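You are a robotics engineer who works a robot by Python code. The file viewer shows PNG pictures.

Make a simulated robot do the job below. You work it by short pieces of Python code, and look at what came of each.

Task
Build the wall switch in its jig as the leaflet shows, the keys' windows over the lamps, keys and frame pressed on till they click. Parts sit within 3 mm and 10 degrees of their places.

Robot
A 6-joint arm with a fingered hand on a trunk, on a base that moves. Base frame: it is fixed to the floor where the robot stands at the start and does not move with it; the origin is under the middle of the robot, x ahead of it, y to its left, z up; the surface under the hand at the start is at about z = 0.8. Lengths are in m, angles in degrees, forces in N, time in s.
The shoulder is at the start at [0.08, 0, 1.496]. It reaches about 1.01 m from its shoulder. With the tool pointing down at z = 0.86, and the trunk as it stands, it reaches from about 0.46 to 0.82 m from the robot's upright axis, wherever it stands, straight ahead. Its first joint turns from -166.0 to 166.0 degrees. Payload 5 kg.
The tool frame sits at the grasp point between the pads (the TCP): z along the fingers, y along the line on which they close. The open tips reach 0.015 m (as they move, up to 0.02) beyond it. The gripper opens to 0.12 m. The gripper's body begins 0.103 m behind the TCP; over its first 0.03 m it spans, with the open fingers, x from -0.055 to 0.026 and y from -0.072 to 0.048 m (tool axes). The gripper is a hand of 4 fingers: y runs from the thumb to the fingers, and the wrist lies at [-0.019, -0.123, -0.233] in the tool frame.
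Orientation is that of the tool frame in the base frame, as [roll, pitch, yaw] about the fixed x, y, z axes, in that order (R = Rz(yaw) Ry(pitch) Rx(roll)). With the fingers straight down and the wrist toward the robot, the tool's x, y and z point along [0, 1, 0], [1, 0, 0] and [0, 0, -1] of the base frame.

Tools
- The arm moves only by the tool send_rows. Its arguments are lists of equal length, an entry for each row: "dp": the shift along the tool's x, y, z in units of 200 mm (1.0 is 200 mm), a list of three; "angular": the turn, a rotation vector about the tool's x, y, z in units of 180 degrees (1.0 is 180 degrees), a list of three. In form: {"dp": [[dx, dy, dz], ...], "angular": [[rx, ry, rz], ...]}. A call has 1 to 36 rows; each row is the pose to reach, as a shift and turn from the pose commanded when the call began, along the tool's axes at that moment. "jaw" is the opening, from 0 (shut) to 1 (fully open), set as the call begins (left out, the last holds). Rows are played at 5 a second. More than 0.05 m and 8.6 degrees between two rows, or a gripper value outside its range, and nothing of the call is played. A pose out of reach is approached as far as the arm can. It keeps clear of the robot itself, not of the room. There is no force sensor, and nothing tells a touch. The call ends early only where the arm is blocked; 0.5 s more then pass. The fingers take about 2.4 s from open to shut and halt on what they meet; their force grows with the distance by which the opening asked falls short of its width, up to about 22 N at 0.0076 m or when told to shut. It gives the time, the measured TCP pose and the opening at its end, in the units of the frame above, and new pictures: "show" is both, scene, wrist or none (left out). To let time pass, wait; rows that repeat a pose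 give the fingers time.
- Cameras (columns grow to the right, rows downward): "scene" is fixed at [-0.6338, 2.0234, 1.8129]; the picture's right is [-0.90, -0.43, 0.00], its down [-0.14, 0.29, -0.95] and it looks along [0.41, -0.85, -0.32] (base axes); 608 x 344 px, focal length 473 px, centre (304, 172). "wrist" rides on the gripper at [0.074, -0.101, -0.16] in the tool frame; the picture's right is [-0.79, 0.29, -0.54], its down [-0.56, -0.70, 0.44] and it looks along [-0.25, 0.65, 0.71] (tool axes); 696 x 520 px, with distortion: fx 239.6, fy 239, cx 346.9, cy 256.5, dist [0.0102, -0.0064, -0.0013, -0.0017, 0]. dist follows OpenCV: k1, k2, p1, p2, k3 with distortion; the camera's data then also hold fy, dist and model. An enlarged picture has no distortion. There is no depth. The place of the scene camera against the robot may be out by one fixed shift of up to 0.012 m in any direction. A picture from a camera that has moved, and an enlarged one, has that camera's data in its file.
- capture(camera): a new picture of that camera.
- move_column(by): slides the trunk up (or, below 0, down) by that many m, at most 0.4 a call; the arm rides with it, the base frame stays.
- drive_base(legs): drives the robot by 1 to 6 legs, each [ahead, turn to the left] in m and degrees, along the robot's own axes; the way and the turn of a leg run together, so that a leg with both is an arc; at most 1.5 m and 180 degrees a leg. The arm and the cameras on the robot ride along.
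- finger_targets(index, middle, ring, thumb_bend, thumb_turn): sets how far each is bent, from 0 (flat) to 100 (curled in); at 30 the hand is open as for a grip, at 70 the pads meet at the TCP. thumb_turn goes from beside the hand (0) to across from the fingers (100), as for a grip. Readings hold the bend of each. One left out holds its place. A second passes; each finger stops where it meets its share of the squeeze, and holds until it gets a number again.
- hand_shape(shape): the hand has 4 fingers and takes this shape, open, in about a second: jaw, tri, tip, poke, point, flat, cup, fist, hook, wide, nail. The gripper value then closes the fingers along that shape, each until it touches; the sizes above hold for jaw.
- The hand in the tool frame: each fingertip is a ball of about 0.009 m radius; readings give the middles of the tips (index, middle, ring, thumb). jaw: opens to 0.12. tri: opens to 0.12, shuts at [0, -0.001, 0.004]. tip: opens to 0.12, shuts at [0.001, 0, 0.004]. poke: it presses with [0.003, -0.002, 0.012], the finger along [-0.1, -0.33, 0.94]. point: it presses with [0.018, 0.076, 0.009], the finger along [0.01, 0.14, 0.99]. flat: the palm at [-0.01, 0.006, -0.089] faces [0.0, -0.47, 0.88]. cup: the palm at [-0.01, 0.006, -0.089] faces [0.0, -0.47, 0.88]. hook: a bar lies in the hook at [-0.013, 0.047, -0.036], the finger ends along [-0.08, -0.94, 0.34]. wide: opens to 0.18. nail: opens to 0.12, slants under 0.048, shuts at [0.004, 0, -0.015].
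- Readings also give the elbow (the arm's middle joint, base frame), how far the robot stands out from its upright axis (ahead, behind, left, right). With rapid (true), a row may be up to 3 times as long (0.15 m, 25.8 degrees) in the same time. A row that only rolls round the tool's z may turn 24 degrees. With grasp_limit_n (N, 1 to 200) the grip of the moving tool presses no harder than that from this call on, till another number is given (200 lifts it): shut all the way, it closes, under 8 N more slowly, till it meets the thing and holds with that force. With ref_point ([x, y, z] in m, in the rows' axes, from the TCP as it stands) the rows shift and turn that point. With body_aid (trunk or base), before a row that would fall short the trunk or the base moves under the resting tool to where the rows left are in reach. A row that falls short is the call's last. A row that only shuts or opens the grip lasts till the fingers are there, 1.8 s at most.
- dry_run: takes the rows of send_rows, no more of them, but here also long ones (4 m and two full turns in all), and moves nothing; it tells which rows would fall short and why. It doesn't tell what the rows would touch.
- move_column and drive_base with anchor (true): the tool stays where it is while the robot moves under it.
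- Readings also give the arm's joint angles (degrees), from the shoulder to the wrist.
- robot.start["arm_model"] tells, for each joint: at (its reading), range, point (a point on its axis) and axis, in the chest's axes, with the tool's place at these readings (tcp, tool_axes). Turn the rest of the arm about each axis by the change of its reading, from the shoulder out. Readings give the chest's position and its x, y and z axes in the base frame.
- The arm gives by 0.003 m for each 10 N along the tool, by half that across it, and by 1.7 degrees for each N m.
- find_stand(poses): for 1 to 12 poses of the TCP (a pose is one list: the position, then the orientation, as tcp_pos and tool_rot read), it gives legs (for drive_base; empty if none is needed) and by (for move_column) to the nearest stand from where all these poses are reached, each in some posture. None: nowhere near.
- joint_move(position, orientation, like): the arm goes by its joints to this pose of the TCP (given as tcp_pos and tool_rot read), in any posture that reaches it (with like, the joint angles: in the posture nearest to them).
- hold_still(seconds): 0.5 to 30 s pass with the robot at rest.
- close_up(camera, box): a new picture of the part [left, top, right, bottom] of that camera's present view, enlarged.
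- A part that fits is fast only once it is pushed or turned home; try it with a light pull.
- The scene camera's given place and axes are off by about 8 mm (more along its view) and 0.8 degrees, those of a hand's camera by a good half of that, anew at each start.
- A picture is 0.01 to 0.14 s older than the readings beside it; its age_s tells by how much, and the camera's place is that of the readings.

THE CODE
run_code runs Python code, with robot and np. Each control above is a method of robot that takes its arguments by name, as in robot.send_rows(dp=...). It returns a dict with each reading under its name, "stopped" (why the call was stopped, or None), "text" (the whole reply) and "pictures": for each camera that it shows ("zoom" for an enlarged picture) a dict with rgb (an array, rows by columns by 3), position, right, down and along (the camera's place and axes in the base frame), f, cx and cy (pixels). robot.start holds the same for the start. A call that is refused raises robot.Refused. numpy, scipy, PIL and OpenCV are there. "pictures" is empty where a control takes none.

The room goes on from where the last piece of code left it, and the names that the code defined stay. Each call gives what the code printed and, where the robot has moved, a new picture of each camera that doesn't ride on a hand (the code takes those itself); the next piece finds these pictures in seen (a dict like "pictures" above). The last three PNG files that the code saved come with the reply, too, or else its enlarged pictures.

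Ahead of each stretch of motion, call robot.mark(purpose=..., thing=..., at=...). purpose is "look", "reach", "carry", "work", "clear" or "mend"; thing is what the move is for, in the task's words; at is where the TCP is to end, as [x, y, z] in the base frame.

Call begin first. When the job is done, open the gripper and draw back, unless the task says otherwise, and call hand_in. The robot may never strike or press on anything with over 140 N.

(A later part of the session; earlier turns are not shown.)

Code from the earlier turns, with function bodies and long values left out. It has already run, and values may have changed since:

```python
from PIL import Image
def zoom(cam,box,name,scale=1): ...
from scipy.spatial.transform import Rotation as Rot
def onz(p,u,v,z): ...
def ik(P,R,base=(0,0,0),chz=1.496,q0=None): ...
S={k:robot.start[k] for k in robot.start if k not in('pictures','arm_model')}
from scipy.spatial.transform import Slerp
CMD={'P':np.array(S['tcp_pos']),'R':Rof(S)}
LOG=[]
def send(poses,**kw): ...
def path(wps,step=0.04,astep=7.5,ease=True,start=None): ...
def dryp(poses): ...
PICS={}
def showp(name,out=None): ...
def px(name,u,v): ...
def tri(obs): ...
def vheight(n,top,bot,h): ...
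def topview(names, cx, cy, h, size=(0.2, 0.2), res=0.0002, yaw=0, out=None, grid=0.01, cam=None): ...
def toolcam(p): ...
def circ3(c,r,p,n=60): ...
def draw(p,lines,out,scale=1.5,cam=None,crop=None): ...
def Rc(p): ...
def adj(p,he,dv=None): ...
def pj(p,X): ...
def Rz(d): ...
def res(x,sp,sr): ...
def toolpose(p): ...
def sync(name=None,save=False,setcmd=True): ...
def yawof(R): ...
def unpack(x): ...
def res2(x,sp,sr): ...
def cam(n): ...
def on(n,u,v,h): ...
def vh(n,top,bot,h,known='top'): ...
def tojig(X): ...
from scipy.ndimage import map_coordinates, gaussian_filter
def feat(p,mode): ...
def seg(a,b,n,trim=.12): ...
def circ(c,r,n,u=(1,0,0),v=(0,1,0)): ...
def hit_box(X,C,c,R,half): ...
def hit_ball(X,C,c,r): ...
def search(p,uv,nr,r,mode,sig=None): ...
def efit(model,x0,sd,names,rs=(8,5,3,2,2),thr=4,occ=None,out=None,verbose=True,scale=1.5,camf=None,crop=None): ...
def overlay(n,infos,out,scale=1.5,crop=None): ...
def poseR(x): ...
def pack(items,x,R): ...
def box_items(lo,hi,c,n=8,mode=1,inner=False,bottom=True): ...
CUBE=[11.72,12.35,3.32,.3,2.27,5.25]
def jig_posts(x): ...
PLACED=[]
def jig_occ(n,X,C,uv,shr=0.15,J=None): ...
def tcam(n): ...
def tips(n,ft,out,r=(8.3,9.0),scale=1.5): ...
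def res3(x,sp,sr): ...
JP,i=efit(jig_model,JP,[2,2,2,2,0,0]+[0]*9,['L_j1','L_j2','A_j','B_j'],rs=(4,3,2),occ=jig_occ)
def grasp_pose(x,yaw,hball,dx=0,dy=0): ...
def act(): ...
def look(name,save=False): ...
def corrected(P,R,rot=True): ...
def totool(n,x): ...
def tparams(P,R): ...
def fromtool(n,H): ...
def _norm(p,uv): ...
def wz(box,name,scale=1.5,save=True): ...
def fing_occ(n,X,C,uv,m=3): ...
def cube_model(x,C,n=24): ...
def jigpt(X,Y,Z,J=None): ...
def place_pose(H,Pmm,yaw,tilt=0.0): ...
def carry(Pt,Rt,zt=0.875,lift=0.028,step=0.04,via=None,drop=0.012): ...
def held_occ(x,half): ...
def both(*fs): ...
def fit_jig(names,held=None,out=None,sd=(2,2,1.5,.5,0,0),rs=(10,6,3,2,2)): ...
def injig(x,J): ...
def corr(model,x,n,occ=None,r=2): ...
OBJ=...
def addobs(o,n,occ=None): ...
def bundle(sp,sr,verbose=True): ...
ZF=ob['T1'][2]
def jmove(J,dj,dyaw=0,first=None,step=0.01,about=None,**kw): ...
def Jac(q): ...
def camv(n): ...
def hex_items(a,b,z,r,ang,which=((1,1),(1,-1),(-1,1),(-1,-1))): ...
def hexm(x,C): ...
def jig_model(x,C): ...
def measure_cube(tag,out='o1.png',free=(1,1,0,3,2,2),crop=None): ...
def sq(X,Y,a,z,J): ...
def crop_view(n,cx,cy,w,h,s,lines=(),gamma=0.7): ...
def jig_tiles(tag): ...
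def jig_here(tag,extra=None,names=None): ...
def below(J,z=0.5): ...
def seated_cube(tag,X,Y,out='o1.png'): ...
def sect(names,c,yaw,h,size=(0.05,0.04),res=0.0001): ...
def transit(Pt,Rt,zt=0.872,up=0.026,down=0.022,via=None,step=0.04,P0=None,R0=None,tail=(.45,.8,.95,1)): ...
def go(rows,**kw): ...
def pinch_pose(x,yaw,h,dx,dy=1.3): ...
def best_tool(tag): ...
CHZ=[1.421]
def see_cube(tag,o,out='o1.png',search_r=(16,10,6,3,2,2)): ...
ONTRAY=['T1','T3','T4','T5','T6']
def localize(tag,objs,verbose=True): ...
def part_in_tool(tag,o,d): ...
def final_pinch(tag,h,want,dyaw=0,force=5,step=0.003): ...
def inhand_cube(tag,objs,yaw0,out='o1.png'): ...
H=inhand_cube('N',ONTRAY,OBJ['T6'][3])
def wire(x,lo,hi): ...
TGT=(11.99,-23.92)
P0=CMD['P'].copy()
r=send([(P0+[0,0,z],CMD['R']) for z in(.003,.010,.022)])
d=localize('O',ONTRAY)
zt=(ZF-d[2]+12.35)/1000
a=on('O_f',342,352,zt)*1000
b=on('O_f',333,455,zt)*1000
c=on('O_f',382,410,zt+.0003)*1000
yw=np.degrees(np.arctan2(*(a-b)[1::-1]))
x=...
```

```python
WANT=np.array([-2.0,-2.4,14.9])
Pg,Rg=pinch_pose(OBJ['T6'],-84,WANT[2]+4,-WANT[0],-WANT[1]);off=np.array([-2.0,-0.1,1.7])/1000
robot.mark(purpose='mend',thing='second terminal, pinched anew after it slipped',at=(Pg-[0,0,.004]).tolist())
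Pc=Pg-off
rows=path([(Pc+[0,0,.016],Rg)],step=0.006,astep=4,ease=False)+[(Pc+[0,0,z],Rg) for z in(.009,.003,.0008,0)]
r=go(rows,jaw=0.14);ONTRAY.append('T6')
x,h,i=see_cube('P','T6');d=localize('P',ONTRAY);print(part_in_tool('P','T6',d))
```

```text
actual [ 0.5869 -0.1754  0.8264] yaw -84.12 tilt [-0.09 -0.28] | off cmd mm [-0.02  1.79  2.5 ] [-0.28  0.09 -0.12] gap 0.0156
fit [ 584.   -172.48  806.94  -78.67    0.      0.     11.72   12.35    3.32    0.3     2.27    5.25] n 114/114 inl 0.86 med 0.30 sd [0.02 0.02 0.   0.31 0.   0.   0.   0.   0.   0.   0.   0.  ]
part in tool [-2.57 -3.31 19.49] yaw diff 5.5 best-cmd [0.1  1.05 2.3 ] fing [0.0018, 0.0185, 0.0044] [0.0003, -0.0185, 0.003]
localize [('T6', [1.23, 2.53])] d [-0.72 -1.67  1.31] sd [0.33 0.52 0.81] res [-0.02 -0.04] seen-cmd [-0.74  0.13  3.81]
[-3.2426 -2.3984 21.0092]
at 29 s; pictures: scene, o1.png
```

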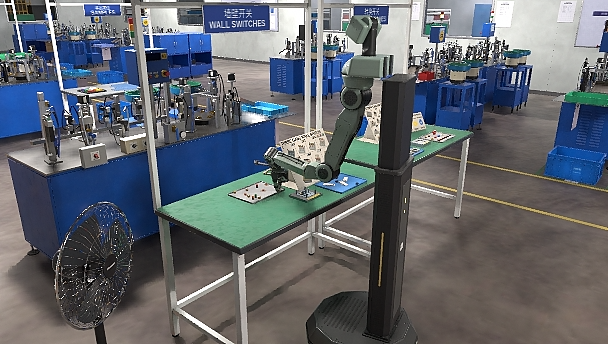

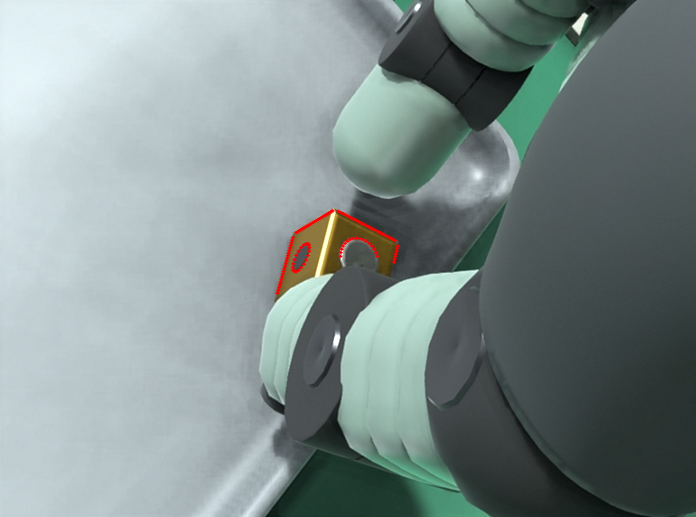

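```python
def coarse(model,x,n,occ=None,R=45,mode=None):
    c=cam(n);C=c['position']*1000;X,Tn,md,vis=model(x,C);uv=pj(c,X/1000);d=pj(c,(X+Tn*.1)/1000)-uv
    d/=np.linalg.norm(d,axis=1)[:,None]+1e-12;nr=np.stack([-d[:,1],d[:,0]],1)
    if occ: vis=vis&~occ(n,X,C,uv)
    sc=np.zeros((2*R+1,2*R+1))
    for m,nm in enumerate(('rgb','yel')):
        k=np.where(vis&(md==m))[0]
        if not len(k): continue
        F=feat(PICS[n],nm);F=gaussian_filter(F,(1,1,0));gy,gx=np.gradient(F,axis=(0,1));pad=lambda a:np.pad(a,((2*R,2*R),(2*R,2*R),(0,0)));gx=pad(gx);gy=pad(gy)
        for j in k:
            u,v=np.round(uv[j]).astype(int)
            if not(-R<=u<F.shape[1]+R and -R<=v<F.shape[0]+R): continue
            sl=(slice(v+R,v+3*R+1),slice(u+R,u+3*R+1));gn=np.linalg.norm(gx[sl]*nr[j,0]+gy[sl]*nr[j,1],axis=2);gt=np.linalg.norm(gx[sl]*d[j,0]+gy[sl]*d[j,1],axis=2)
            sc+=np.clip(gn-gt,0,6)
    v,u=np.unravel_index(sc.argmax(),sc.shape);m=X[vis].mean(0);q=pj(c,m/1000)[0]+[u-R,v-R]
    y=np.array(x,float);y[:2]+=onz(c,*q,m[2]/1000)[:2]*1000-m[:2];return y
def localize(tag,objs,verbose=True):
    rows=[];c=cam(tag);C=c['position']*1000
    for o in objs:
        X=np.array(OBJ[o][:3])+[0,0,6];u=pj(c,X/1000)[0]
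        if not(8<u[0]<688 and 8<u[1]<512) or (X-C)@c['along']<0: continue
        l=np.clip(u[0]-58,0,580);t=np.clip(u[1]-44,0,433);n=tag+'_'+o;wz([l,t,l+116,t+87],n,save=False)
        model,ex=MODEL[o[0]];x=np.r_[OBJ[o],0,0,ex]
        try:
            x=coarse(model,x,n,fing_occ)
            x,i=efit(model,x,[3,3,0,1,0,0]+[0]*len(ex),[n],occ=fing_occ,rs=(6,3,2,2),verbose=False)
        except Exception as e: continue
        if i['n']>50 and i['inl']>.6: rows.append((o,(X-C)[:2]/(C-X)[2],x[:2]-np.array(OBJ[o][:2]),i['inl']))
    A=np.vstack([np.c_[-np.eye(2),-r[1]] for r in rows]);b=np.concatenate([r[2] for r in rows])
    A=np.vstack([A/.15,np.diag([.4,.4,1.2])]);b=np.r_[b/.15,0,0,0];d=np.linalg.lstsq(A,b,rcond=None)[0]
    if verbose: print('localize',[(r[0],r[2].round(2).tolist()) for r in rows],'d',d.round(2),'sd',np.sqrt(np.diag(np.linalg.inv(A.T@A))).round(2),'res',((A@d-b)*.15)[:-3].round(2),'seen-cmd',((PICS[tag]['P']-CMD['P'])*1000+d).round(2))
    return d
MODEL={'T':(cube_model,CUBE)}
d=localize('P',ONTRAY);print(part_in_tool('P','T6',d));showp('P','o1')
```

```text
localize [('T1', [1.15, 1.85]), ('T4', [0.8, 1.85]), ('T6', [1.23, 2.53])] d [-1.07 -1.93  0.62] sd [0.09 0.09 0.17] res [-0.   -0.01 -0.07  0.22  0.07 -0.21] seen-cmd [-1.08 -0.14  3.12]
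[-2.8719 -2.6239 20.3106]
at 29 s; pictures: o1.png
```

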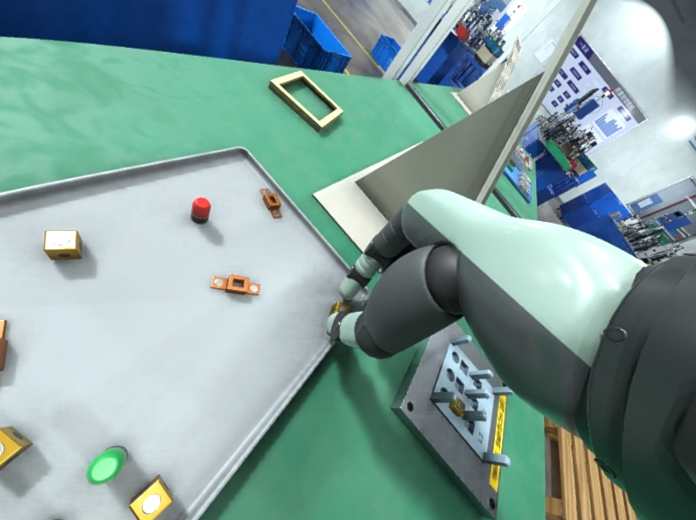

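```python
h=part_in_tool('P','T6',d)
final_pinch('P',h,WANT+[0,0,.4])
ONTRAY.remove('T6')
def inhand_cube(tag,objs,yaw0,out='o1.png',d=None):
    look(tag);d=localize(tag,objs) if d is None else d;wz([290,262,406,349],tag+'_f',save=False);P,R=toolpose(PICS[tag])
    x0=np.r_[P*1000+R@WANT,yaw0,0,0,CUBE];x0[2]=ZF-d[2];x0=coarse(cube_model,x0,tag+'_f',fing_occ,R=22)
    x,i=efit(cube_model,x0,[1,1,0,4,2,2]+[0]*6,[tag+'_f'],occ=fing_occ,rs=(6,4,3,2,2))
    a=crop_view(tag+'_f',315,265,170,130,3);b=crop_view(tag+'_f',315,265,170,130,3,wire(x,[-5.86,-5.86,0],[5.86,5.86,12.35]))
    Image.fromarray(np.hstack([a,b])).save(out)
    H=totool(tag+'_f',x);print('H',H[0].round(2),'yaw in hand %.1f'%(x[3]-yawof(R)));return H
H=inhand_cube('Q',ONTRAY,-81)
```

```text
part in tool [-2.87 -2.62 20.31] want [-2.  -2.4 15.3]
pinched 0.003 [0.0035, 0.0086, 0.005] [-0.0008, -0.0157, 0.0037]
actual [ 0.5876 -0.175   0.8273] yaw -84.04 tilt [ 0.11 -0.1 ] | off cmd mm [1.59 2.09 8.34] [-0.1  -0.11 -0.04] gap 0.003
localize [('T1', [0.67, 1.32]), ('T3', [0.6, 1.36]), ('T4', [0.93, 1.38])] d [-0.69 -1.34 -0.2 ] sd [0.1  0.09 0.25] res [-0.01  0.06  0.13  0.02 -0.13 -0.08] seen-cmd [0.9  0.75 8.13]
fit [ 583.46 -170.31  806.94  -75.12    0.48   -0.1    11.72   12.35    3.32    0.3     2.27    5.25] n 40/51 inl 0.97 med 0.10 sd [0.05 0.1  0.   0.89 0.61 0.81 0.   0.   0.   0.   0.   0.  ]
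H [-3.71 -5.12 20.31] yaw in hand 8.9
at 31 s; pictures: scene, o1.png
```

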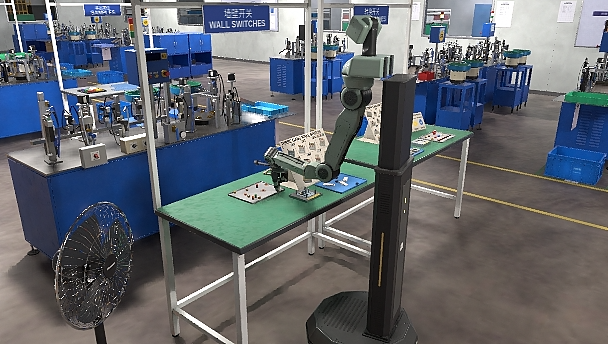

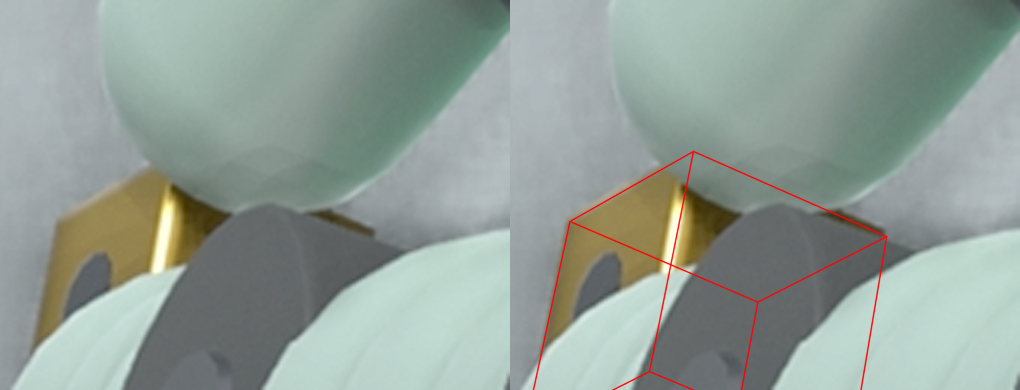

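```python
for r in LOG[-7:]: print(r['t'],r['tcp_pos'],r['tool_rot'],r['fingertips'][0],r['fingertips'][3],r['joint angles'],r['stopped'])
print(S['text'])
zoom('scene',[245,150,315,205],'sc.png',1.7)
dq=np.array([-0.69,-1.34,-0.2])
nrm=Rz(-13.6)@[1,0,0];tg=Rz(-13.6)@[0,1,0];c0=np.array([581.27,-170.53,ZF])-dq
L=[(np.array([c0-nrm*a+[0,0,h]+tg*s_ for s_ in(-40,60)])/1000,col) for a,h,col in((9.3,6.3,(255,0,0)),(12.3,6.3,(255,0,0)),(9.3,0,(0,0,255)))]
P_,R_=toolpose(PICS['Q']);ft=np.array(S['fingertips'])
L+=[(circ3(P_+R_@ft[k],.009,cam('Q_f')),(255,255,0)) for k in(0,3)]
draw(PICS['Q_f'],L,'o1.png',cam=cam('Q_f'))
print('thumb from rim',(P_*1000+R_@ft[3]*1000-c0)@nrm+9.3)
```

```text
24.3 [0.5838, -0.1699, 0.8272] [179.9, 0.1, -3.3] [0.0015, 0.0188, 0.0056] [-0.0001, -0.0209, 0.0039] [5.4, 16.4, 0.0, 83.2, -37.4, -96.6, 82.3] None
25.2 [0.5855, -0.1711, 0.8268] [-180.0, 0.1, -3.2] [0.0015, 0.0188, 0.0056] [-0.0021, -0.0206, 0.0042] [5.5, 16.8, 0.0, 82.5, -37.1, -96.2, 82.5] None
26.7 [0.5853, -0.1712, 0.8232] [179.9, 0.3, -3.3] [0.0017, 0.0111, 0.0053] [0.0005, -0.0137, 0.0026] [5.4, 16.7, 0.0, 82.2, -37.3, -96.0, 82.8] None
27.8 [0.5841, -0.1711, 0.8447] [179.9, 0.3, -3.3] [0.0037, 0.009, 0.0071] [-0.0009, -0.0109, 0.0043] [5.4, 16.8, 0.0, 85.6, -37.6, -98.8, 80.6] None
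29.3 [0.5874, -0.1765, 0.8264] [179.7, 0.2, 5.9] [0.0018, 0.0185, 0.0044] [0.0003, -0.0185, 0.003] [6.6, 14.2, 0.0, 86.1, -36.3, -90.9, 73.8] None
30.0 [0.5863, -0.1759, 0.8252] [179.8, 0.0, 5.9] [0.0018, 0.0185, 0.0044] [-0.0014, -0.0168, 0.0028] [6.6, 14.3, 0.0, 85.9, -36.1, -90.7, 73.9] None
31.3 [0.5866, -0.1756, 0.8256] [179.9, -0.1, 5.8] [0.0035, 0.0086, 0.005] [-0.0008, -0.0157, 0.0037] [6.7, 14.3, 0.0, 85.9, -36.0, -90.8, 73.9] None
t: 31.3
tcp_pos: [0.5866, -0.1756, 0.8256]
tool_rot: [179.9, -0.1, 5.8]
finger_gap: 0.003
shape: tip
bend: [69.0, 96.0, 98.0, 67.0, 100.0]
fingertips: [[0.0035, 0.0086, 0.005], [-0.0118, -0.0042, -0.0606], [-0.0335, -0.0085, -0.0715], [-0.0008, -0.0157, 0.0037]]
joint angles: [6.7, 14.3, 0.0, 85.9, -36.0, -90.8, 73.9]
elbow: [0.2183, -0.018, 1.0366]
joints allow a turn about the tool's z of: [100.0, -220.0]
trunk travel left (down, up): [-0.7, 0.14]
robot x, y, heading: [0.0032, 0.0011, -0.1]
stands out: [0.665, 0.296, 0.338, 0.338]
chest position: [-0.0022, 0.0014, 1.4213]
chest axes: [[1.0, 0.0, 0.0011], [0.0, 1.0, -0.0008], [-0.0011, 0.0008, 1.0]]
thumb from rim 10.188985751359864
at 31 s; pictures: sc.png, o1.png
```

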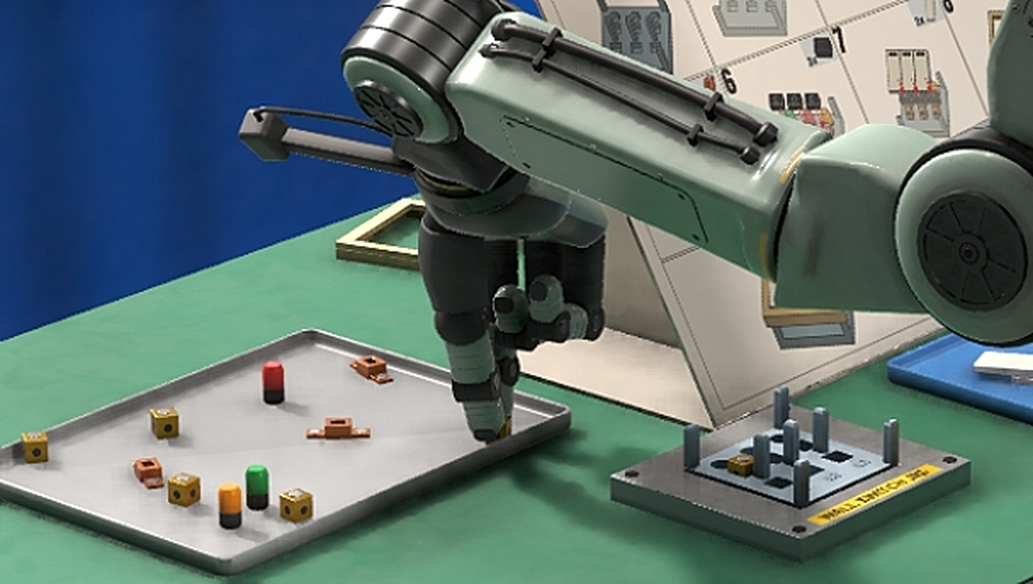

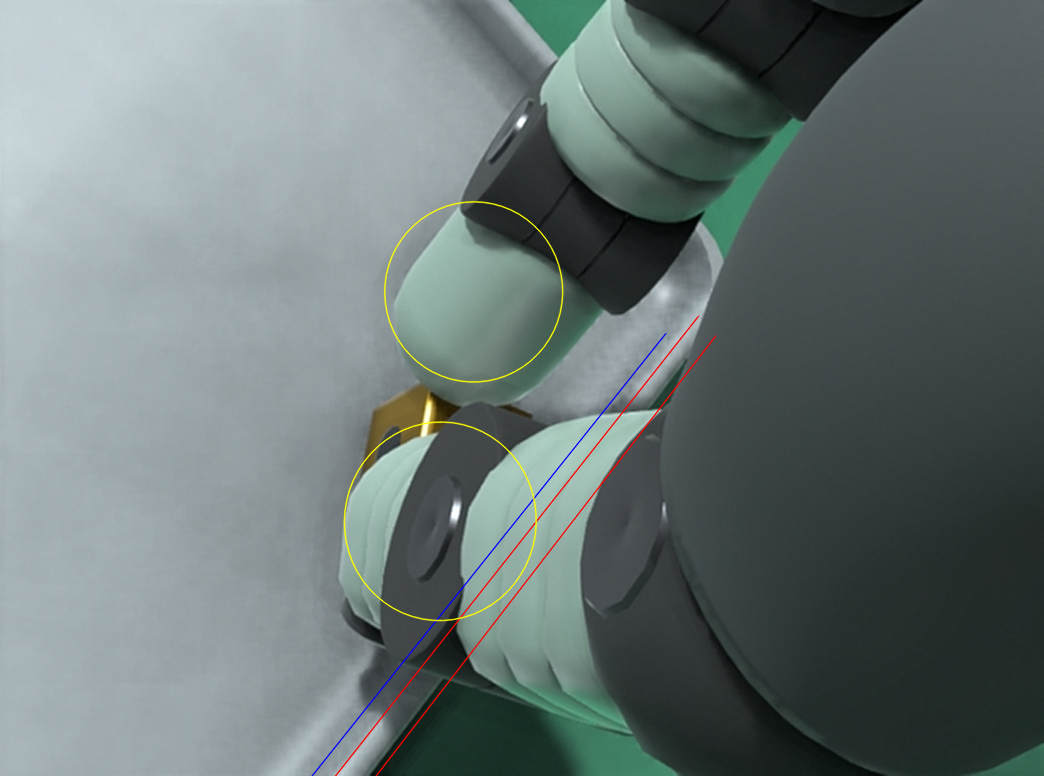

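```python
x=fromtool('Q_f',H);OBJ['T6']=np.r_[x[:3]+dq,x[3]];print(OBJ['T6'])
OFF=np.array([-1.6,-0.1,1.6])
Pg,Rg=pinch_pose(OBJ['T6'],-77,21.2,-0.6,1.0)
robot.mark(purpose='mend',thing='second terminal, slid away from the tray rim',at=(Pg+[.014,-.003,0]).tolist())
Pc=Pg-OFF/1000;P0=CMD['P'].copy()
rows=[(np.r_[P0[:2],Pc[2]+.0005],CMD['R'])]+path([(Pc,Rg)],step=0.002,astep=3.5,ease=False,start=(np.r_[P0[:2],Pc[2]+.0005],CMD['R']))
r=go(rows,jaw=0.14);ONTRAY.append('T6')
def see(tag,o,out='o1.png',refit=True):
    """locate hand from the other parts, then the part o itself"""
    look(tag);d=localize(tag,[k for k in ONTRAY if k!=o]);wz([290,262,406,349],tag+'_f',save=False)
    model,ex=MODEL[o[0]];x=np.r_[np.array(OBJ[o][:3])-d,OBJ[o][3],0,0,ex];x=coarse(model,x,tag+'_f',fing_occ,R=40)
    x,i=efit(model,x,[3,3,0,6,0,0]+[0]*len(ex),[tag+'_f'],occ=fing_occ,rs=(8,5,3,2,2),out=out,scale=1,verbose=False)
    new=np.r_[x[:3]+d,x[3]];print(o,'n',i['n'],'inl %.2f'%i['inl'],'moved',(new-OBJ[o]).round(2))
    if refit: OBJ[o]=new
    h=totool(tag+'_f',x)[0];print('part in tool',h.round(2),'yaw diff %.1f'%(x[3]-yawof(PICS[tag]['Rt'])),'fing',S['fingertips'][0],S['fingertips'][3]);return h
h=see('R','T6')
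```

```text
[ 582.7747 -171.6534  806.7382  -75.1245]
actual [ 0.5834 -0.172   0.8276] yaw -77.13 tilt [-0.19 -0.12] | off cmd mm [-0.6   0.64  1.28] [-0.12  0.19 -0.13] gap 0.0183
localize [('T1', [-0.22, 0.4]), ('T3', [-0.4, 0.36]), ('T4', [-0.53, 0.65])] d [ 0.24 -0.47  0.48] sd [0.11 0.09 0.25] res [ 0.    0.01  0.01  0.04 -0.02 -0.05] seen-cmd [-0.36  0.17  1.76]
T6 n 131 inl 0.89 moved [-2.01  1.11  0.    5.93]
part in tool [-2.3  -2.57 21.36] yaw diff 7.9 fing [0.0027, 0.0165, 0.0047] [0.0002, -0.0209, 0.0023]
at 33 s; pictures: scene, o1.png
```

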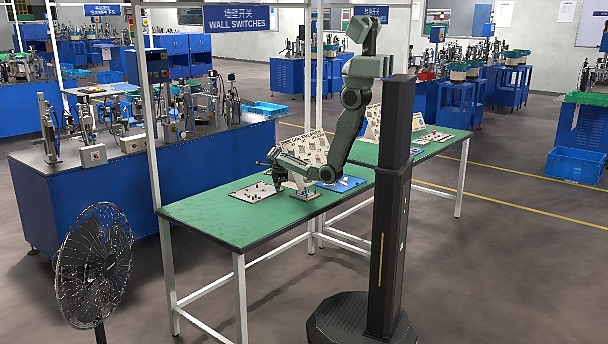

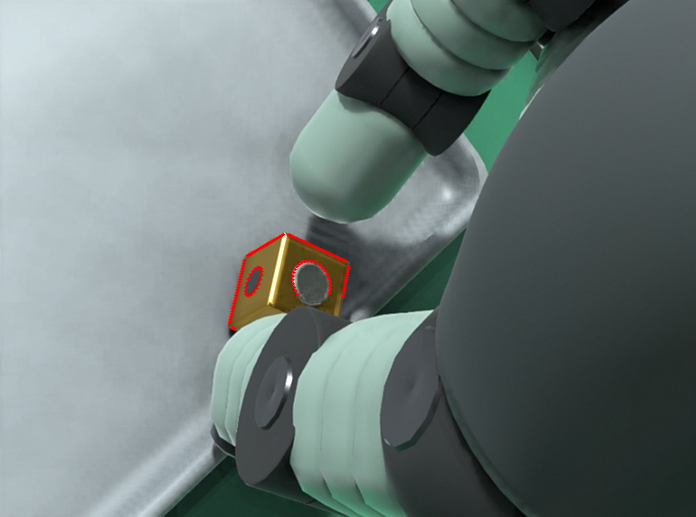

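```python
P_,R_=toolpose(PICS['R']);Rn=Rz(7)@CMD['R']
part=CMD['P']+CMD['R']@h/1000
Pn=part-Rn@np.array([1.2,-2.0,21.2])/1000
r=send(path([(Pn,Rn)],step=0.002,astep=4,ease=False))
r=send([(CMD['P'],CMD['R'])],jaw=0,grasp_limit_n=3);print(r['finger_gap'],r['fingertips'][0],r['fingertips'][3])
u=Rz(5)@[1,0,0];P0=CMD['P'].copy()
r=send([(P0+u*a/1000+[0,0,z/1000],CMD['R']) for a,z in((2,0),(6,-.5),(11,-1),(15,-1),(17,-1))]);print(r['finger_gap'],r['fingertips'][0],r['fingertips'][3])
look('S');wz([290,262,406,349],'S_f',scale=1)
```

```text
0.0001 [0.0035, 0.0033, 0.0038] [-0.0004, -0.0122, 0.003]
0.0001 [0.0032, 0.0051, 0.005] [-0.0009, -0.0096, 0.0039]
actual [ 0.5966 -0.172   0.829 ] yaw -69.96 tilt [ 0.04 -0.51] | off cmd mm [-1.13 -0.49  3.79] [-0.51 -0.04  0.04] gap 0.0001
at 36 s; pictures: scene, S_f.png
```

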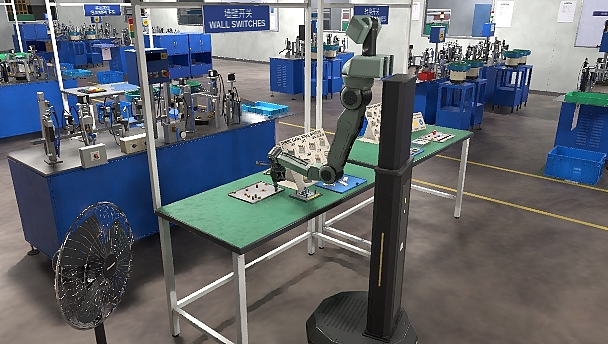

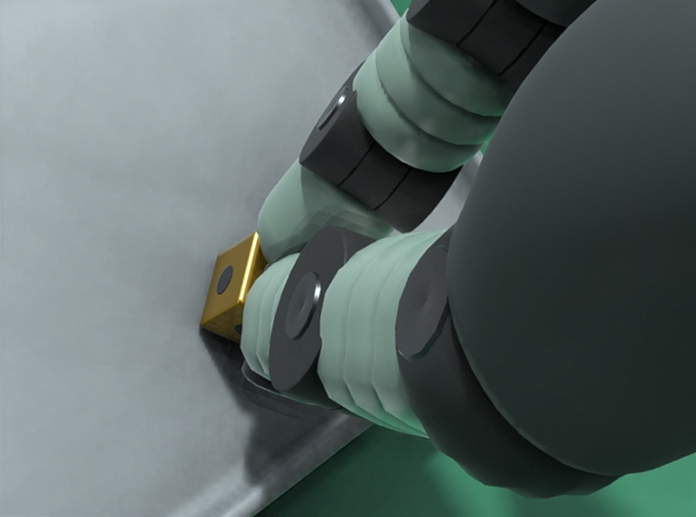

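```python
d=localize('S',[k for k in ONTRAY if k!='T6']);P_,R_=toolpose(PICS['S'])
zt=(ZF-d[2])/1000
PICS['S_f']['scale']=1
a=on('S_f',257,233,zt+.01235)*1000;b=on('S_f',239,307,zt+.01235)*1000;a0=on('S_f',217,257,zt)*1000;b0=on('S_f',200,326,zt)*1000
print([ (R_.T@(k-P_*1000)).round(1) for k in(a,b,a0,b0)])
x=np.r_[(a0+b0)/2-R_@[5.86,0,0],-70,0,0,CUBE]
x,i=efit(cube_model,x,[3,3,0.5,6,15,15]+[0]*6,['S_f'],occ=fing_occ,rs=(8,5,3,2,2),out='o1.png',scale=3,crop=60);print(totool('S_f',x)[0])
```

```text
localize [('T1', [0.39, -0.61]), ('T3', [-0.11, -0.6]), ('T4', [-0.57, 0.0])] d [-0.32  0.45  1.33] sd [0.12 0.09 0.25] res [-0.04  0.05 -0.   -0.    0.04 -0.05] seen-cmd [-1.45 -0.04  5.12]
[array([ 7.7,  1.1, 11.2]), array([  6.1, -11. ,  11.1]), array([ 7.8,  1. , 23.5]), array([  6.2, -10.5,  23.4])]
fit [ 596.36 -168.5   804.89  -62.96    0.02   -0.41   11.72   12.35    3.32    0.3     2.27    5.25] n 85/85 inl 0.99 med 0.23 sd [0.08 0.27 0.44 0.33 0.38 0.68 0.   0.   0.   0.   0.   0.  ]
[ 1.0602 -3.5388 24.0394]
at 36 s; pictures: o1.png
```

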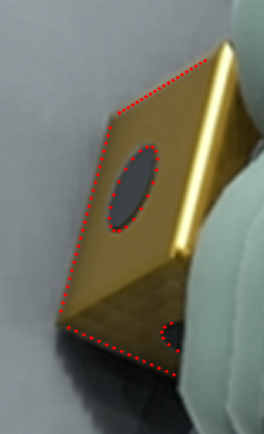

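```python
OBJ['T6']=np.r_[x[:2]+d[:2]+[.15,.25],ZF,x[3]]
robot.mark(purpose='mend',thing='second terminal, pinched anew',at=pinch_pose(OBJ['T6'],-63,15,2,1.5)[0].tolist())
r=send([(CMD['P']+[0,0,.003],CMD['R']),(CMD['P']+[0,0,.0055],CMD['R'])])
WANT=np.array([-1.7,-1.5,14.9])
Pg,Rg=pinch_pose(OBJ['T6'],-63,WANT[2]+5,-WANT[0],-WANT[1]);Pc=Pg-np.array([-1.0,0,1.7])/1000
top=np.r_[Pc[:2],CMD['P'][2]]
rows=path([(top,Rg)],step=0.002,astep=2.5,ease=False)+[(Pc+[0,0,.002],Rg),(Pc,Rg)]
r=go(rows,jaw=0.19)
h=see('U','T6')
```

```text
actual [ 0.5991 -0.1694  0.8258] yaw -62.97 tilt [-0.1  -0.37] | off cmd mm [-0.27 -1.02  0.9 ] [-0.37  0.1   0.03] gap 0.0214
localize [('T1', [1.0, -0.9]), ('T3', [0.95, -0.99]), ('T4', [0.88, -0.95])] d [-0.99  0.95  0.11] sd [0.13 0.09 0.24] res [-0.02 -0.06 -0.01  0.03  0.03  0.03] seen-cmd [-1.26 -0.07  1.  ]
T6 n 181 inl 0.91 moved [ 1.02 -0.36  0.   -0.62]
part in tool [-0.61 -0.76 19.2 ] yaw diff -0.6 fing [0.0022, 0.0211, 0.0048] [-0.0004, -0.0222, 0.0033]
at 39 s; pictures: scene, o1.png
```

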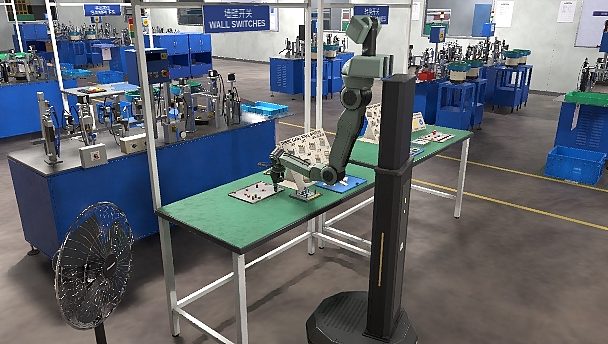

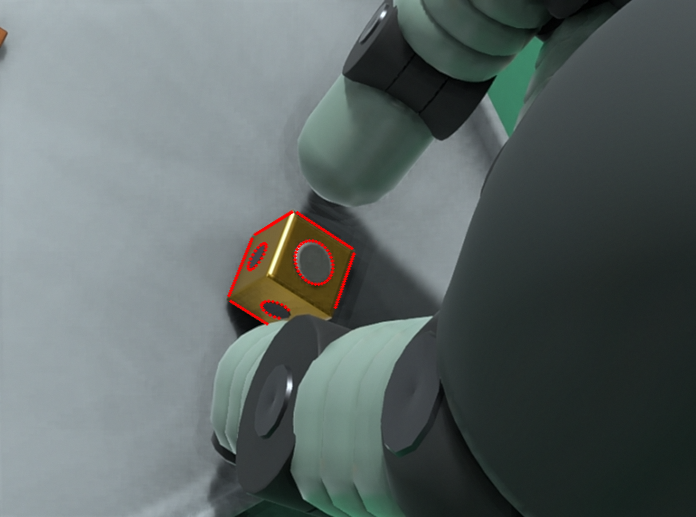

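```python
def final_pinch(tag,h,want,dyaw=0,force=5,step=0.003,jaw=None):
    print('part in tool',h.round(2),'want',want)
    part=CMD['P']+CMD['R']@h/1000;R=Rz(dyaw)@CMD['R'];P=part-R@np.array(want)/1000
    r=send(path([(P,R)],step=step,ease=False),**({} if jaw is None else {'jaw':jaw}));print('down: tcp-cmd',((r['tcp_pos']-CMD['P'])*1000).round(1),r['fingertips'][0],r['fingertips'][3])
    r=send([(CMD['P'],CMD['R'])],jaw=0,grasp_limit_n=force);print('pinched',r['finger_gap'],r['fingertips'][0],r['fingertips'][3])
WANT=np.array([-1.7,-1.8,14.9])
final_pinch('U',h,WANT,jaw=0.14)
ONTRAY.remove('T6')
H=inhand_cube('V',ONTRAY,-63)
```

```text
part in tool [-0.61 -0.76 19.2 ] want [-1.7 -1.8 14.9]
down: tcp-cmd [-0.3  1.2  0.4] [0.0013, 0.0173, 0.0042] [0.0001, -0.0191, 0.0023]
pinched 0.0045 [0.0023, 0.0133, 0.0063] [0.0003, -0.0139, 0.0041]
actual [ 0.5996 -0.1675  0.8213] yaw -62.96 tilt [-0.07 -0.36] | off cmd mm [-1.22  1.25  0.66] [-0.36  0.07  0.04] gap 0.0045
localize [('T1', [-0.39, 1.18]), ('T3', [-0.35, 1.1]), ('T4', [-0.41, 1.1])] d [ 0.39 -1.13 -0.  ] sd [0.13 0.09 0.24] res [ 0.01 -0.06 -0.04  0.03  0.03  0.02] seen-cmd [-0.83  0.12  0.66]
fit [ 596.97 -167.03  806.74  -61.23   -0.32    3.29   11.72   12.35    3.32    0.3     2.27    5.25] n 77/94 inl 0.87 med 0.28 sd [0.04 0.09 0.   0.45 0.33 0.6  0.   0.   0.   0.   0.   0.  ]
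H [-2.07 -1.73 14.55] yaw in hand 1.7
at 41 s; pictures: scene, o1.png
```

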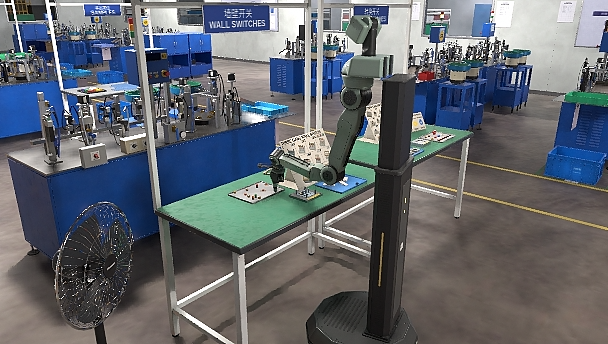

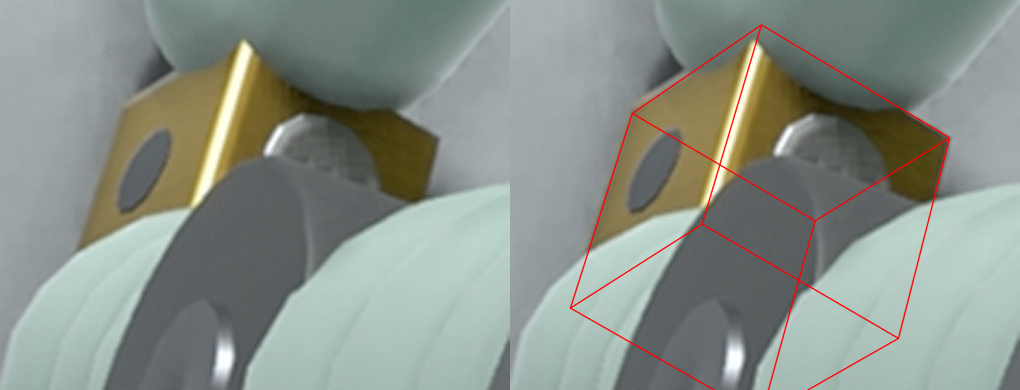

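```python
TGT=np.array([11.99,-23.92]);OFF_J=np.array([-1.6,-0.1,1.4])
def carry_to(H,X,Y,Z,yaw=None,zt=0.874,down=0.031,via=None,up=0.026,off=None,**kw):
    Pt,Rt=place_pose(H,jigpt(X,Y,Z),JP[3]-90 if yaw is None else yaw);Rt=Rz(-.25)@Rt
    rows=transit(Pt-(OFF_J if off is None else off)/1000,Rt,zt=zt,up=up,down=down,via=via,tail=(.25,.6,.85,.96,1))
    return go(rows,**kw)
robot.mark(purpose='carry',thing='terminal to the back pocket of L3',at=place_pose(H,jigpt(*TGT,0),JP[3]-90)[0].tolist())
r=carry_to(H,TGT[0]+.6,TGT[1],3,via=(0.505,-0.176,0.872));print(r['fingertips'][0],r['fingertips'][3],r['finger_gap'])
q,J,xc=measure_cube('W',free=(1,1,0,3,2,2))
```

```text
[0.0023, 0.0125, 0.0058] [0.0003, -0.0139, 0.0041] 0.0048
actual [ 0.4235 -0.2146  0.8364] yaw -106.36 tilt [-0.15 -0.47] | off cmd mm [-1.45  0.11  2.69] [-0.47  0.15  0.25] gap 0.0048
cube inl 0.87 n 68, jig inl 0.92 n 290 in hand [-1.86 -2.47 14.55] 
PART IN JIG [ 11.91 -23.22   3.28 -89.79   1.12   5.1 ] tool seen - cmd [-2.4   0.14  1.68]
at 44 s; pictures: scene, o1.png
```

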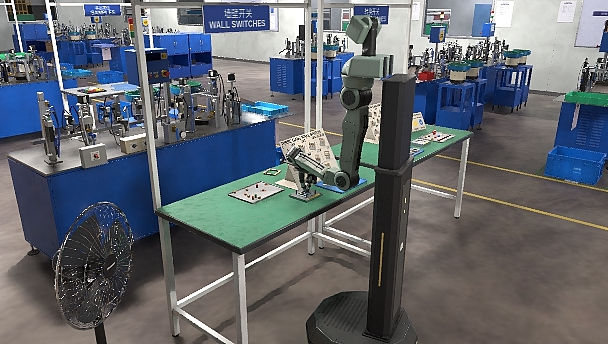

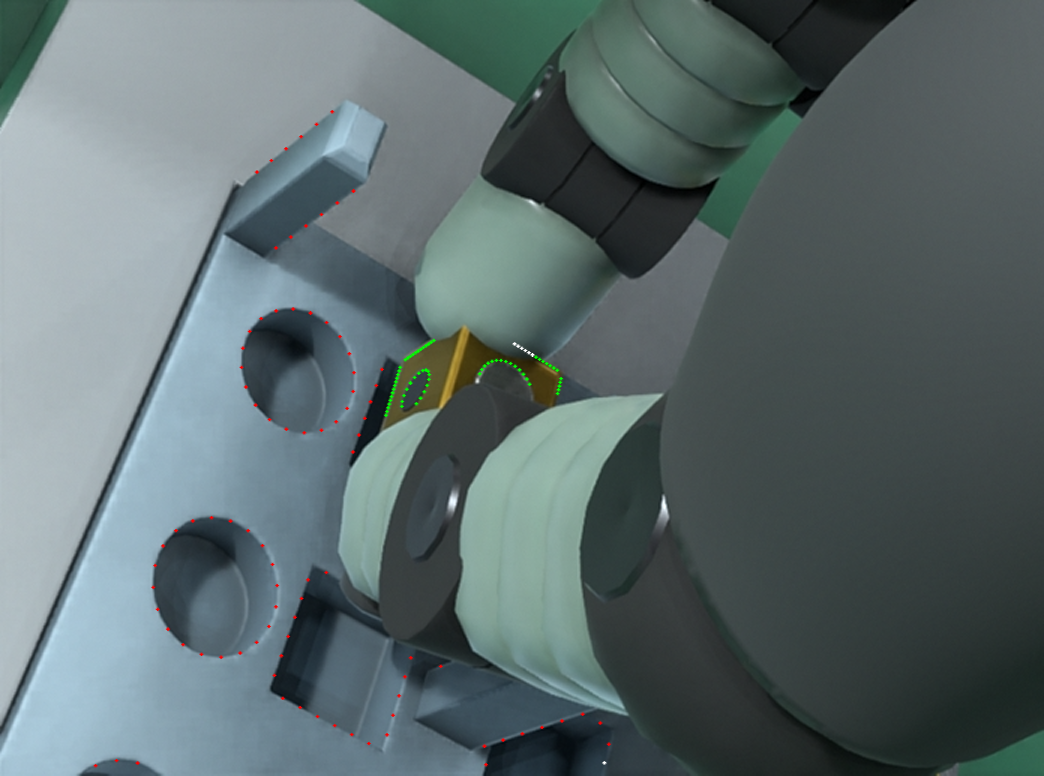

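```python
def corner_view(tag,X,Y,J,out='o1.png',a=6.45):
    A=crop_view(tag+'_f',305,255,170,120,3);B=crop_view(tag+'_f',305,255,170,120,3,[(sq(X,Y,a,0,J),(255,0,0))])
    Image.fromarray(np.hstack([A,B])).save(out)
r=jmove(J,np.array([TGT[0]-.1,TGT[1]+.25,0.3])-q[:3],step=0.0015)
q,J,xc=measure_cube('X',out=None);corner_view('X',*TGT,J);print(S['fingertips'][0],S['fingertips'][3])
```

```text
actual [ 0.4239 -0.2154  0.832 ] yaw -106.40 tilt [-0.18 -0.4 ] | off cmd mm [-0.95 -0.2   1.33] [-0.4   0.18  0.21] gap 0.0048
cube inl 0.94 n 68, jig inl 0.92 n 269 in hand [-1.85 -2.48 14.55] 
PART IN JIG [ 12.31 -23.65   0.58 -89.51   1.26   4.76] tool seen - cmd [-2.01  0.08  1.96]
[0.0023, 0.0125, 0.0058] [0.0003, -0.0139, 0.0041]
at 45 s; pictures: scene, o1.png
```

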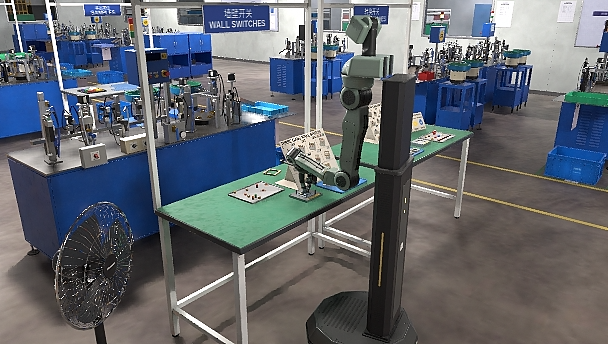

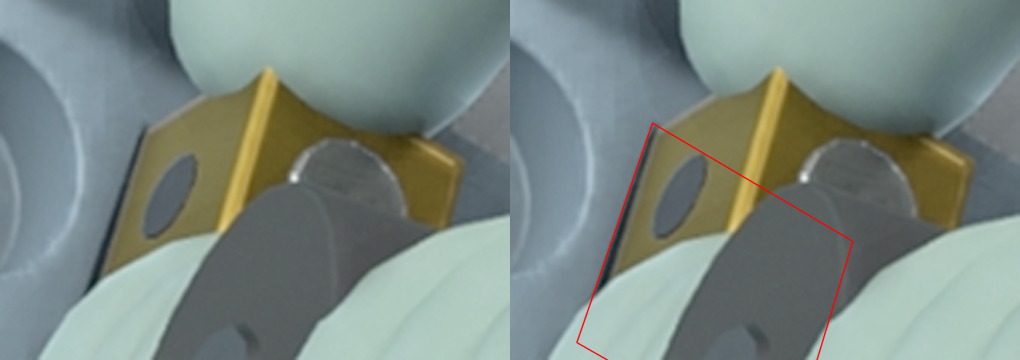

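```python
robot.mark(purpose='clear',thing='terminal in the back pocket of L3',at=(CMD['P']+[0,0,.03]).tolist())
r=send([(CMD['P'],CMD['R'])],jaw=0.15);look('Y');print(S['t'],S['fingertips'][0],S['fingertips'][3])
wz([290,262,406,349],'Y_f',save=False)
def addplaced(X,Y,hx,hy,z0,z1): PLACED.append(([X-hx,Y-hy,z0],[X+hx,Y+hy,z1]))
addplaced(*TGT,5.9,5.9,0,7)
seated_cube('Y',*TGT)
```

```text
actual [ 0.4239 -0.2149  0.8319] yaw -106.38 tilt [-0.19 -0.39] | off cmd mm [-0.86  0.29  1.14] [-0.39  0.19  0.23] gap 0.0148
46.5 [0.0007, 0.0184, 0.006] [0.0, -0.0195, 0.0043]
seated: [ 11.52 -23.49  -5.73 -91.06  -0.12   3.64] n 76 inl 0.95 jig inl 0.90
tool seen - cmd [-1.97  0.11  0.91] tool in jig [ 14.19 -26.06  14.08]
at 47 s; pictures: scene, o1.png
```

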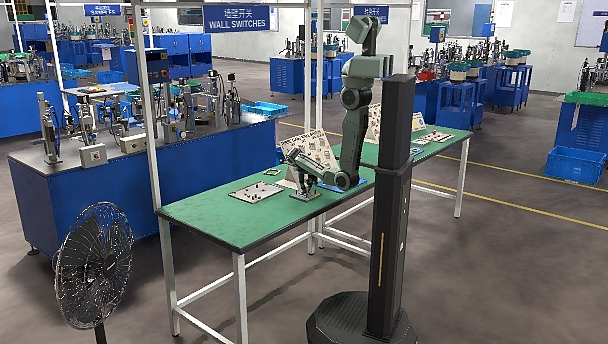

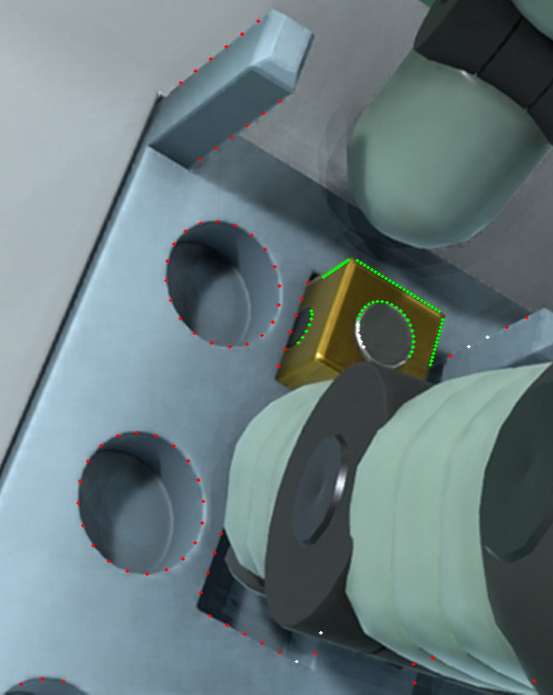

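```python
def reach_part(o,yaw,want,above=4.5,jaw=0.17,off=(-1.6,0,1.5),via=None,zt=0.872,up=0.028,down=0.022,thing=None):
    Pg,Rg=pinch_pose(OBJ[o],yaw,want[2]+above,-want[0],-want[1])
    robot.mark(purpose='reach',thing=thing,at=(Pg-[0,0,above/1000]).tolist())
    rows=transit(Pg-np.array(off)/1000,Rg,zt=zt,up=up,down=down,via=via)
    P0=CMD['P'].copy()
    return go(rows,jaw=jaw)
WANT=np.array([-1.8,-1.6,15.0])
r=reach_part('T1',-109.0,WANT,via=(0.52,-0.125,0.872),thing='third terminal',jaw=0.15)
h=see('Z','T1');showp('Z','o2')
```

```text
Traceback (most recent call last):
  File "code69", line 9, in <module>
    r=reach_part('T1',-109.0,WANT,via=(0.52,-0.125,0.872),thing='third terminal',jaw=0.15)
  File "code69", line 7, in reach_part
    return go(rows,jaw=jaw)
  File "code50", line 15, in go
    t=dryp(rows);assert t.startswith('every'),t
                        ~~~~~~~~~~~~^^^^^^^^^
AssertionError: would fall short: row 7 (row 7: joint 5 at its end (1 is at the shoulder); short by 0.041 m and 1.0 degrees; another posture of the arm reaches the last pose; with body_aid the robot looks for a place from which the rows are in reach)
fingertips at the last pose, as now bent (base frame): [[0.623, -0.052, 0.819], [0.619, -0.027, 0.882], [0.599, -0.016, 0.89], [0.634, -0.015, 0.82]]
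at 47 s; pictures: scene
```

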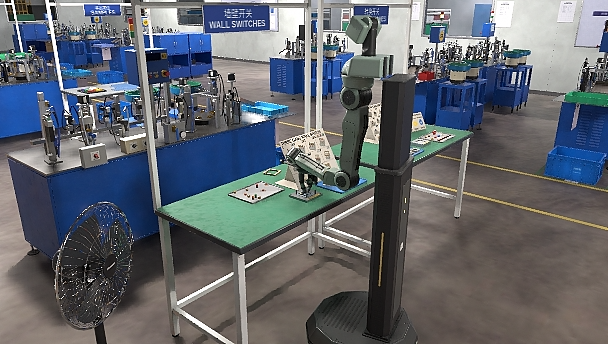

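```python
def qpath(rows):
    q=S['joint angles'];o=[]
    for P,R in rows:
        q,e,el=ik(P,R,chz=CHZ[0],q0=q);o.append(np.r_[q[[0,1,3,4,5,6]],e])
    return np.array(o)
def transit(Pt,Rt,zt=0.872,up=0.026,down=0.022,via=None,step=0.04,P0=None,R0=None,tail=(.45,.8,.95,1),vyaw=None):
    P0=CMD['P'].copy() if P0 is None else P0;R0=CMD['R'] if R0 is None else R0;Pt=np.array(Pt,float)
    d=Pt-P0;d[2]=0;L=np.linalg.norm(d);u=d/max(L,1e-6);sl=Slerp([0,1],Rot.from_matrix([R0,Rt]));Z=np.array([0,0,1.])
    rows=[(P0+Z*up*f,R0) for f in((.3,1) if up<.03 else (.2,.55,1))] if up>0 else []
    za,zb=zt if np.ndim(zt) else (zt-.005,zt-.005)
    a=P0+u*min(.03,L/4);a[2]=max(za,P0[2]+up);b=Pt-u*min(.03,L/4);b[2]=max(zb,Pt[2]+down)
    ym=yawof(sl(.5).as_matrix());dy=0 if vyaw is None else vyaw-ym
    w=[(a,Rz(dy*.3)@sl(.12).as_matrix())]
    if via is not None: w.append((np.array(via,float),Rz(dy)@sl(.5).as_matrix()))
    w+=[(b,Rz(dy*.4)@sl(.9).as_matrix()),(Pt+Z*down,Rt)]
    rows+=path(w,step=step,astep=7.6,start=rows[-1] if rows else None)
    rows+=[(Pt+Z*down*(1-f),Rt) for f in tail]
    return rows
def reach_part(o,yaw,want,above=4.5,jaw=0.17,off=(-1.6,0,1.5),thing=None,test=False,**kw):
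    Pg,Rg=pinch_pose(OBJ[o],yaw,want[2]+above,-want[0],-want[1]);kw.setdefault('up',0.028)
    rows=transit(Pg-np.array(off)/1000,Rg,**kw)
    if test: print(np.c_[[a for a,b in rows],[yawof(b) for a,b in rows],qpath(rows)].round(3));return
    robot.mark(purpose='reach',thing=thing,at=(Pg-[0,0,above/1000]).tolist())
    return go(rows,jaw=jaw)
kw=dict(via=(0.52,-0.125,0.858),vyaw=-98,zt=(0.862,0.848),down=0.018)
reach_part('T1',-109.0,WANT,test=True,**kw)
```

```text
[[   0.425   -0.215    0.839 -106.607   14.249   -0.402  106.731  -38.369 -104.374   81.825    0.   ]
 [   0.425   -0.215    0.859 -106.607   14.249    0.148  109.47   -38.945 -106.942   79.691    0.   ]
 [   0.443   -0.199    0.862 -104.404   11.268    1.6    108.36   -39.099 -107.67    80.061    0.   ]
 [   0.476   -0.167    0.861 -101.576    6.083    4.528  104.776  -39.191 -108.563   82.308    0.   ]
 [   0.509   -0.135    0.859  -98.896    1.44     7.822  100.281  -39.076 -108.805   84.631    0.   ]
 [   0.543   -0.105    0.856  -99.86    -2.338   12.813   93.17   -38.754 -110.005   89.783    0.   ]
 [   0.579   -0.077    0.852 -102.655   -5.306   18.937   83.685  -37.77  -110.828   96.682    0.   ]
 [   0.613   -0.048    0.847 -106.2     -7.798   25.829   72.012  -35.96  -110.572  104.827    0.   ]
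 [   0.628   -0.035    0.843 -109.      -8.747   29.63    65.092  -34.57  -110.177  109.994    0.   ]
 [   0.628   -0.035    0.835 -109.      -8.746   29.691   63.629  -34.288 -109.022  110.835    0.   ]
 [   0.628   -0.035    0.828 -109.      -8.746   29.765   62.447  -34.079 -108.105  111.492    0.   ]
 [   0.628   -0.035    0.826 -109.      -8.746   29.804   61.928  -33.992 -107.707  111.775    0.   ]
 [   0.628   -0.035    0.825 -109.      -8.746   29.818   61.753  -33.963 -107.573  111.869    0.   ]]
at 47 s; pictures: none, as the robot has not moved
```

```python
kw=dict(via=(0.52,-0.125,0.863),vyaw=-97,zt=(0.867,0.850),down=0.018,up=0.0299)
r=reach_part('T1',-109.0,WANT,thing='third terminal',jaw=0.15,**kw)
h=see('Z','T1');showp('Z','o2')
```

```text
actual [ 0.6276 -0.0344  0.8239] yaw -108.78 tilt [-0.05 -0.27] | off cmd mm [-0.78  0.46 -0.81] [-0.27  0.05  0.22] gap 0.0148
localize [('T3', [0.93, 1.33]), ('T5', [0.36, 1.33])] d [-0.68 -0.97  0.83] sd [0.11 0.18 0.33] res [-0.05 -0.04  0.05  0.03] seen-cmd [-1.46 -0.51  0.02]
T1 n 134 inl 0.82 moved [0.21 0.22 0.   0.29]
part in tool [-1.97 -2.4  18.01] yaw diff 89.6 fing [0.0007, 0.0184, 0.006] [0.0, -0.0195, 0.0043]
at 49 s; pictures: scene, o1.png, o2.png
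```

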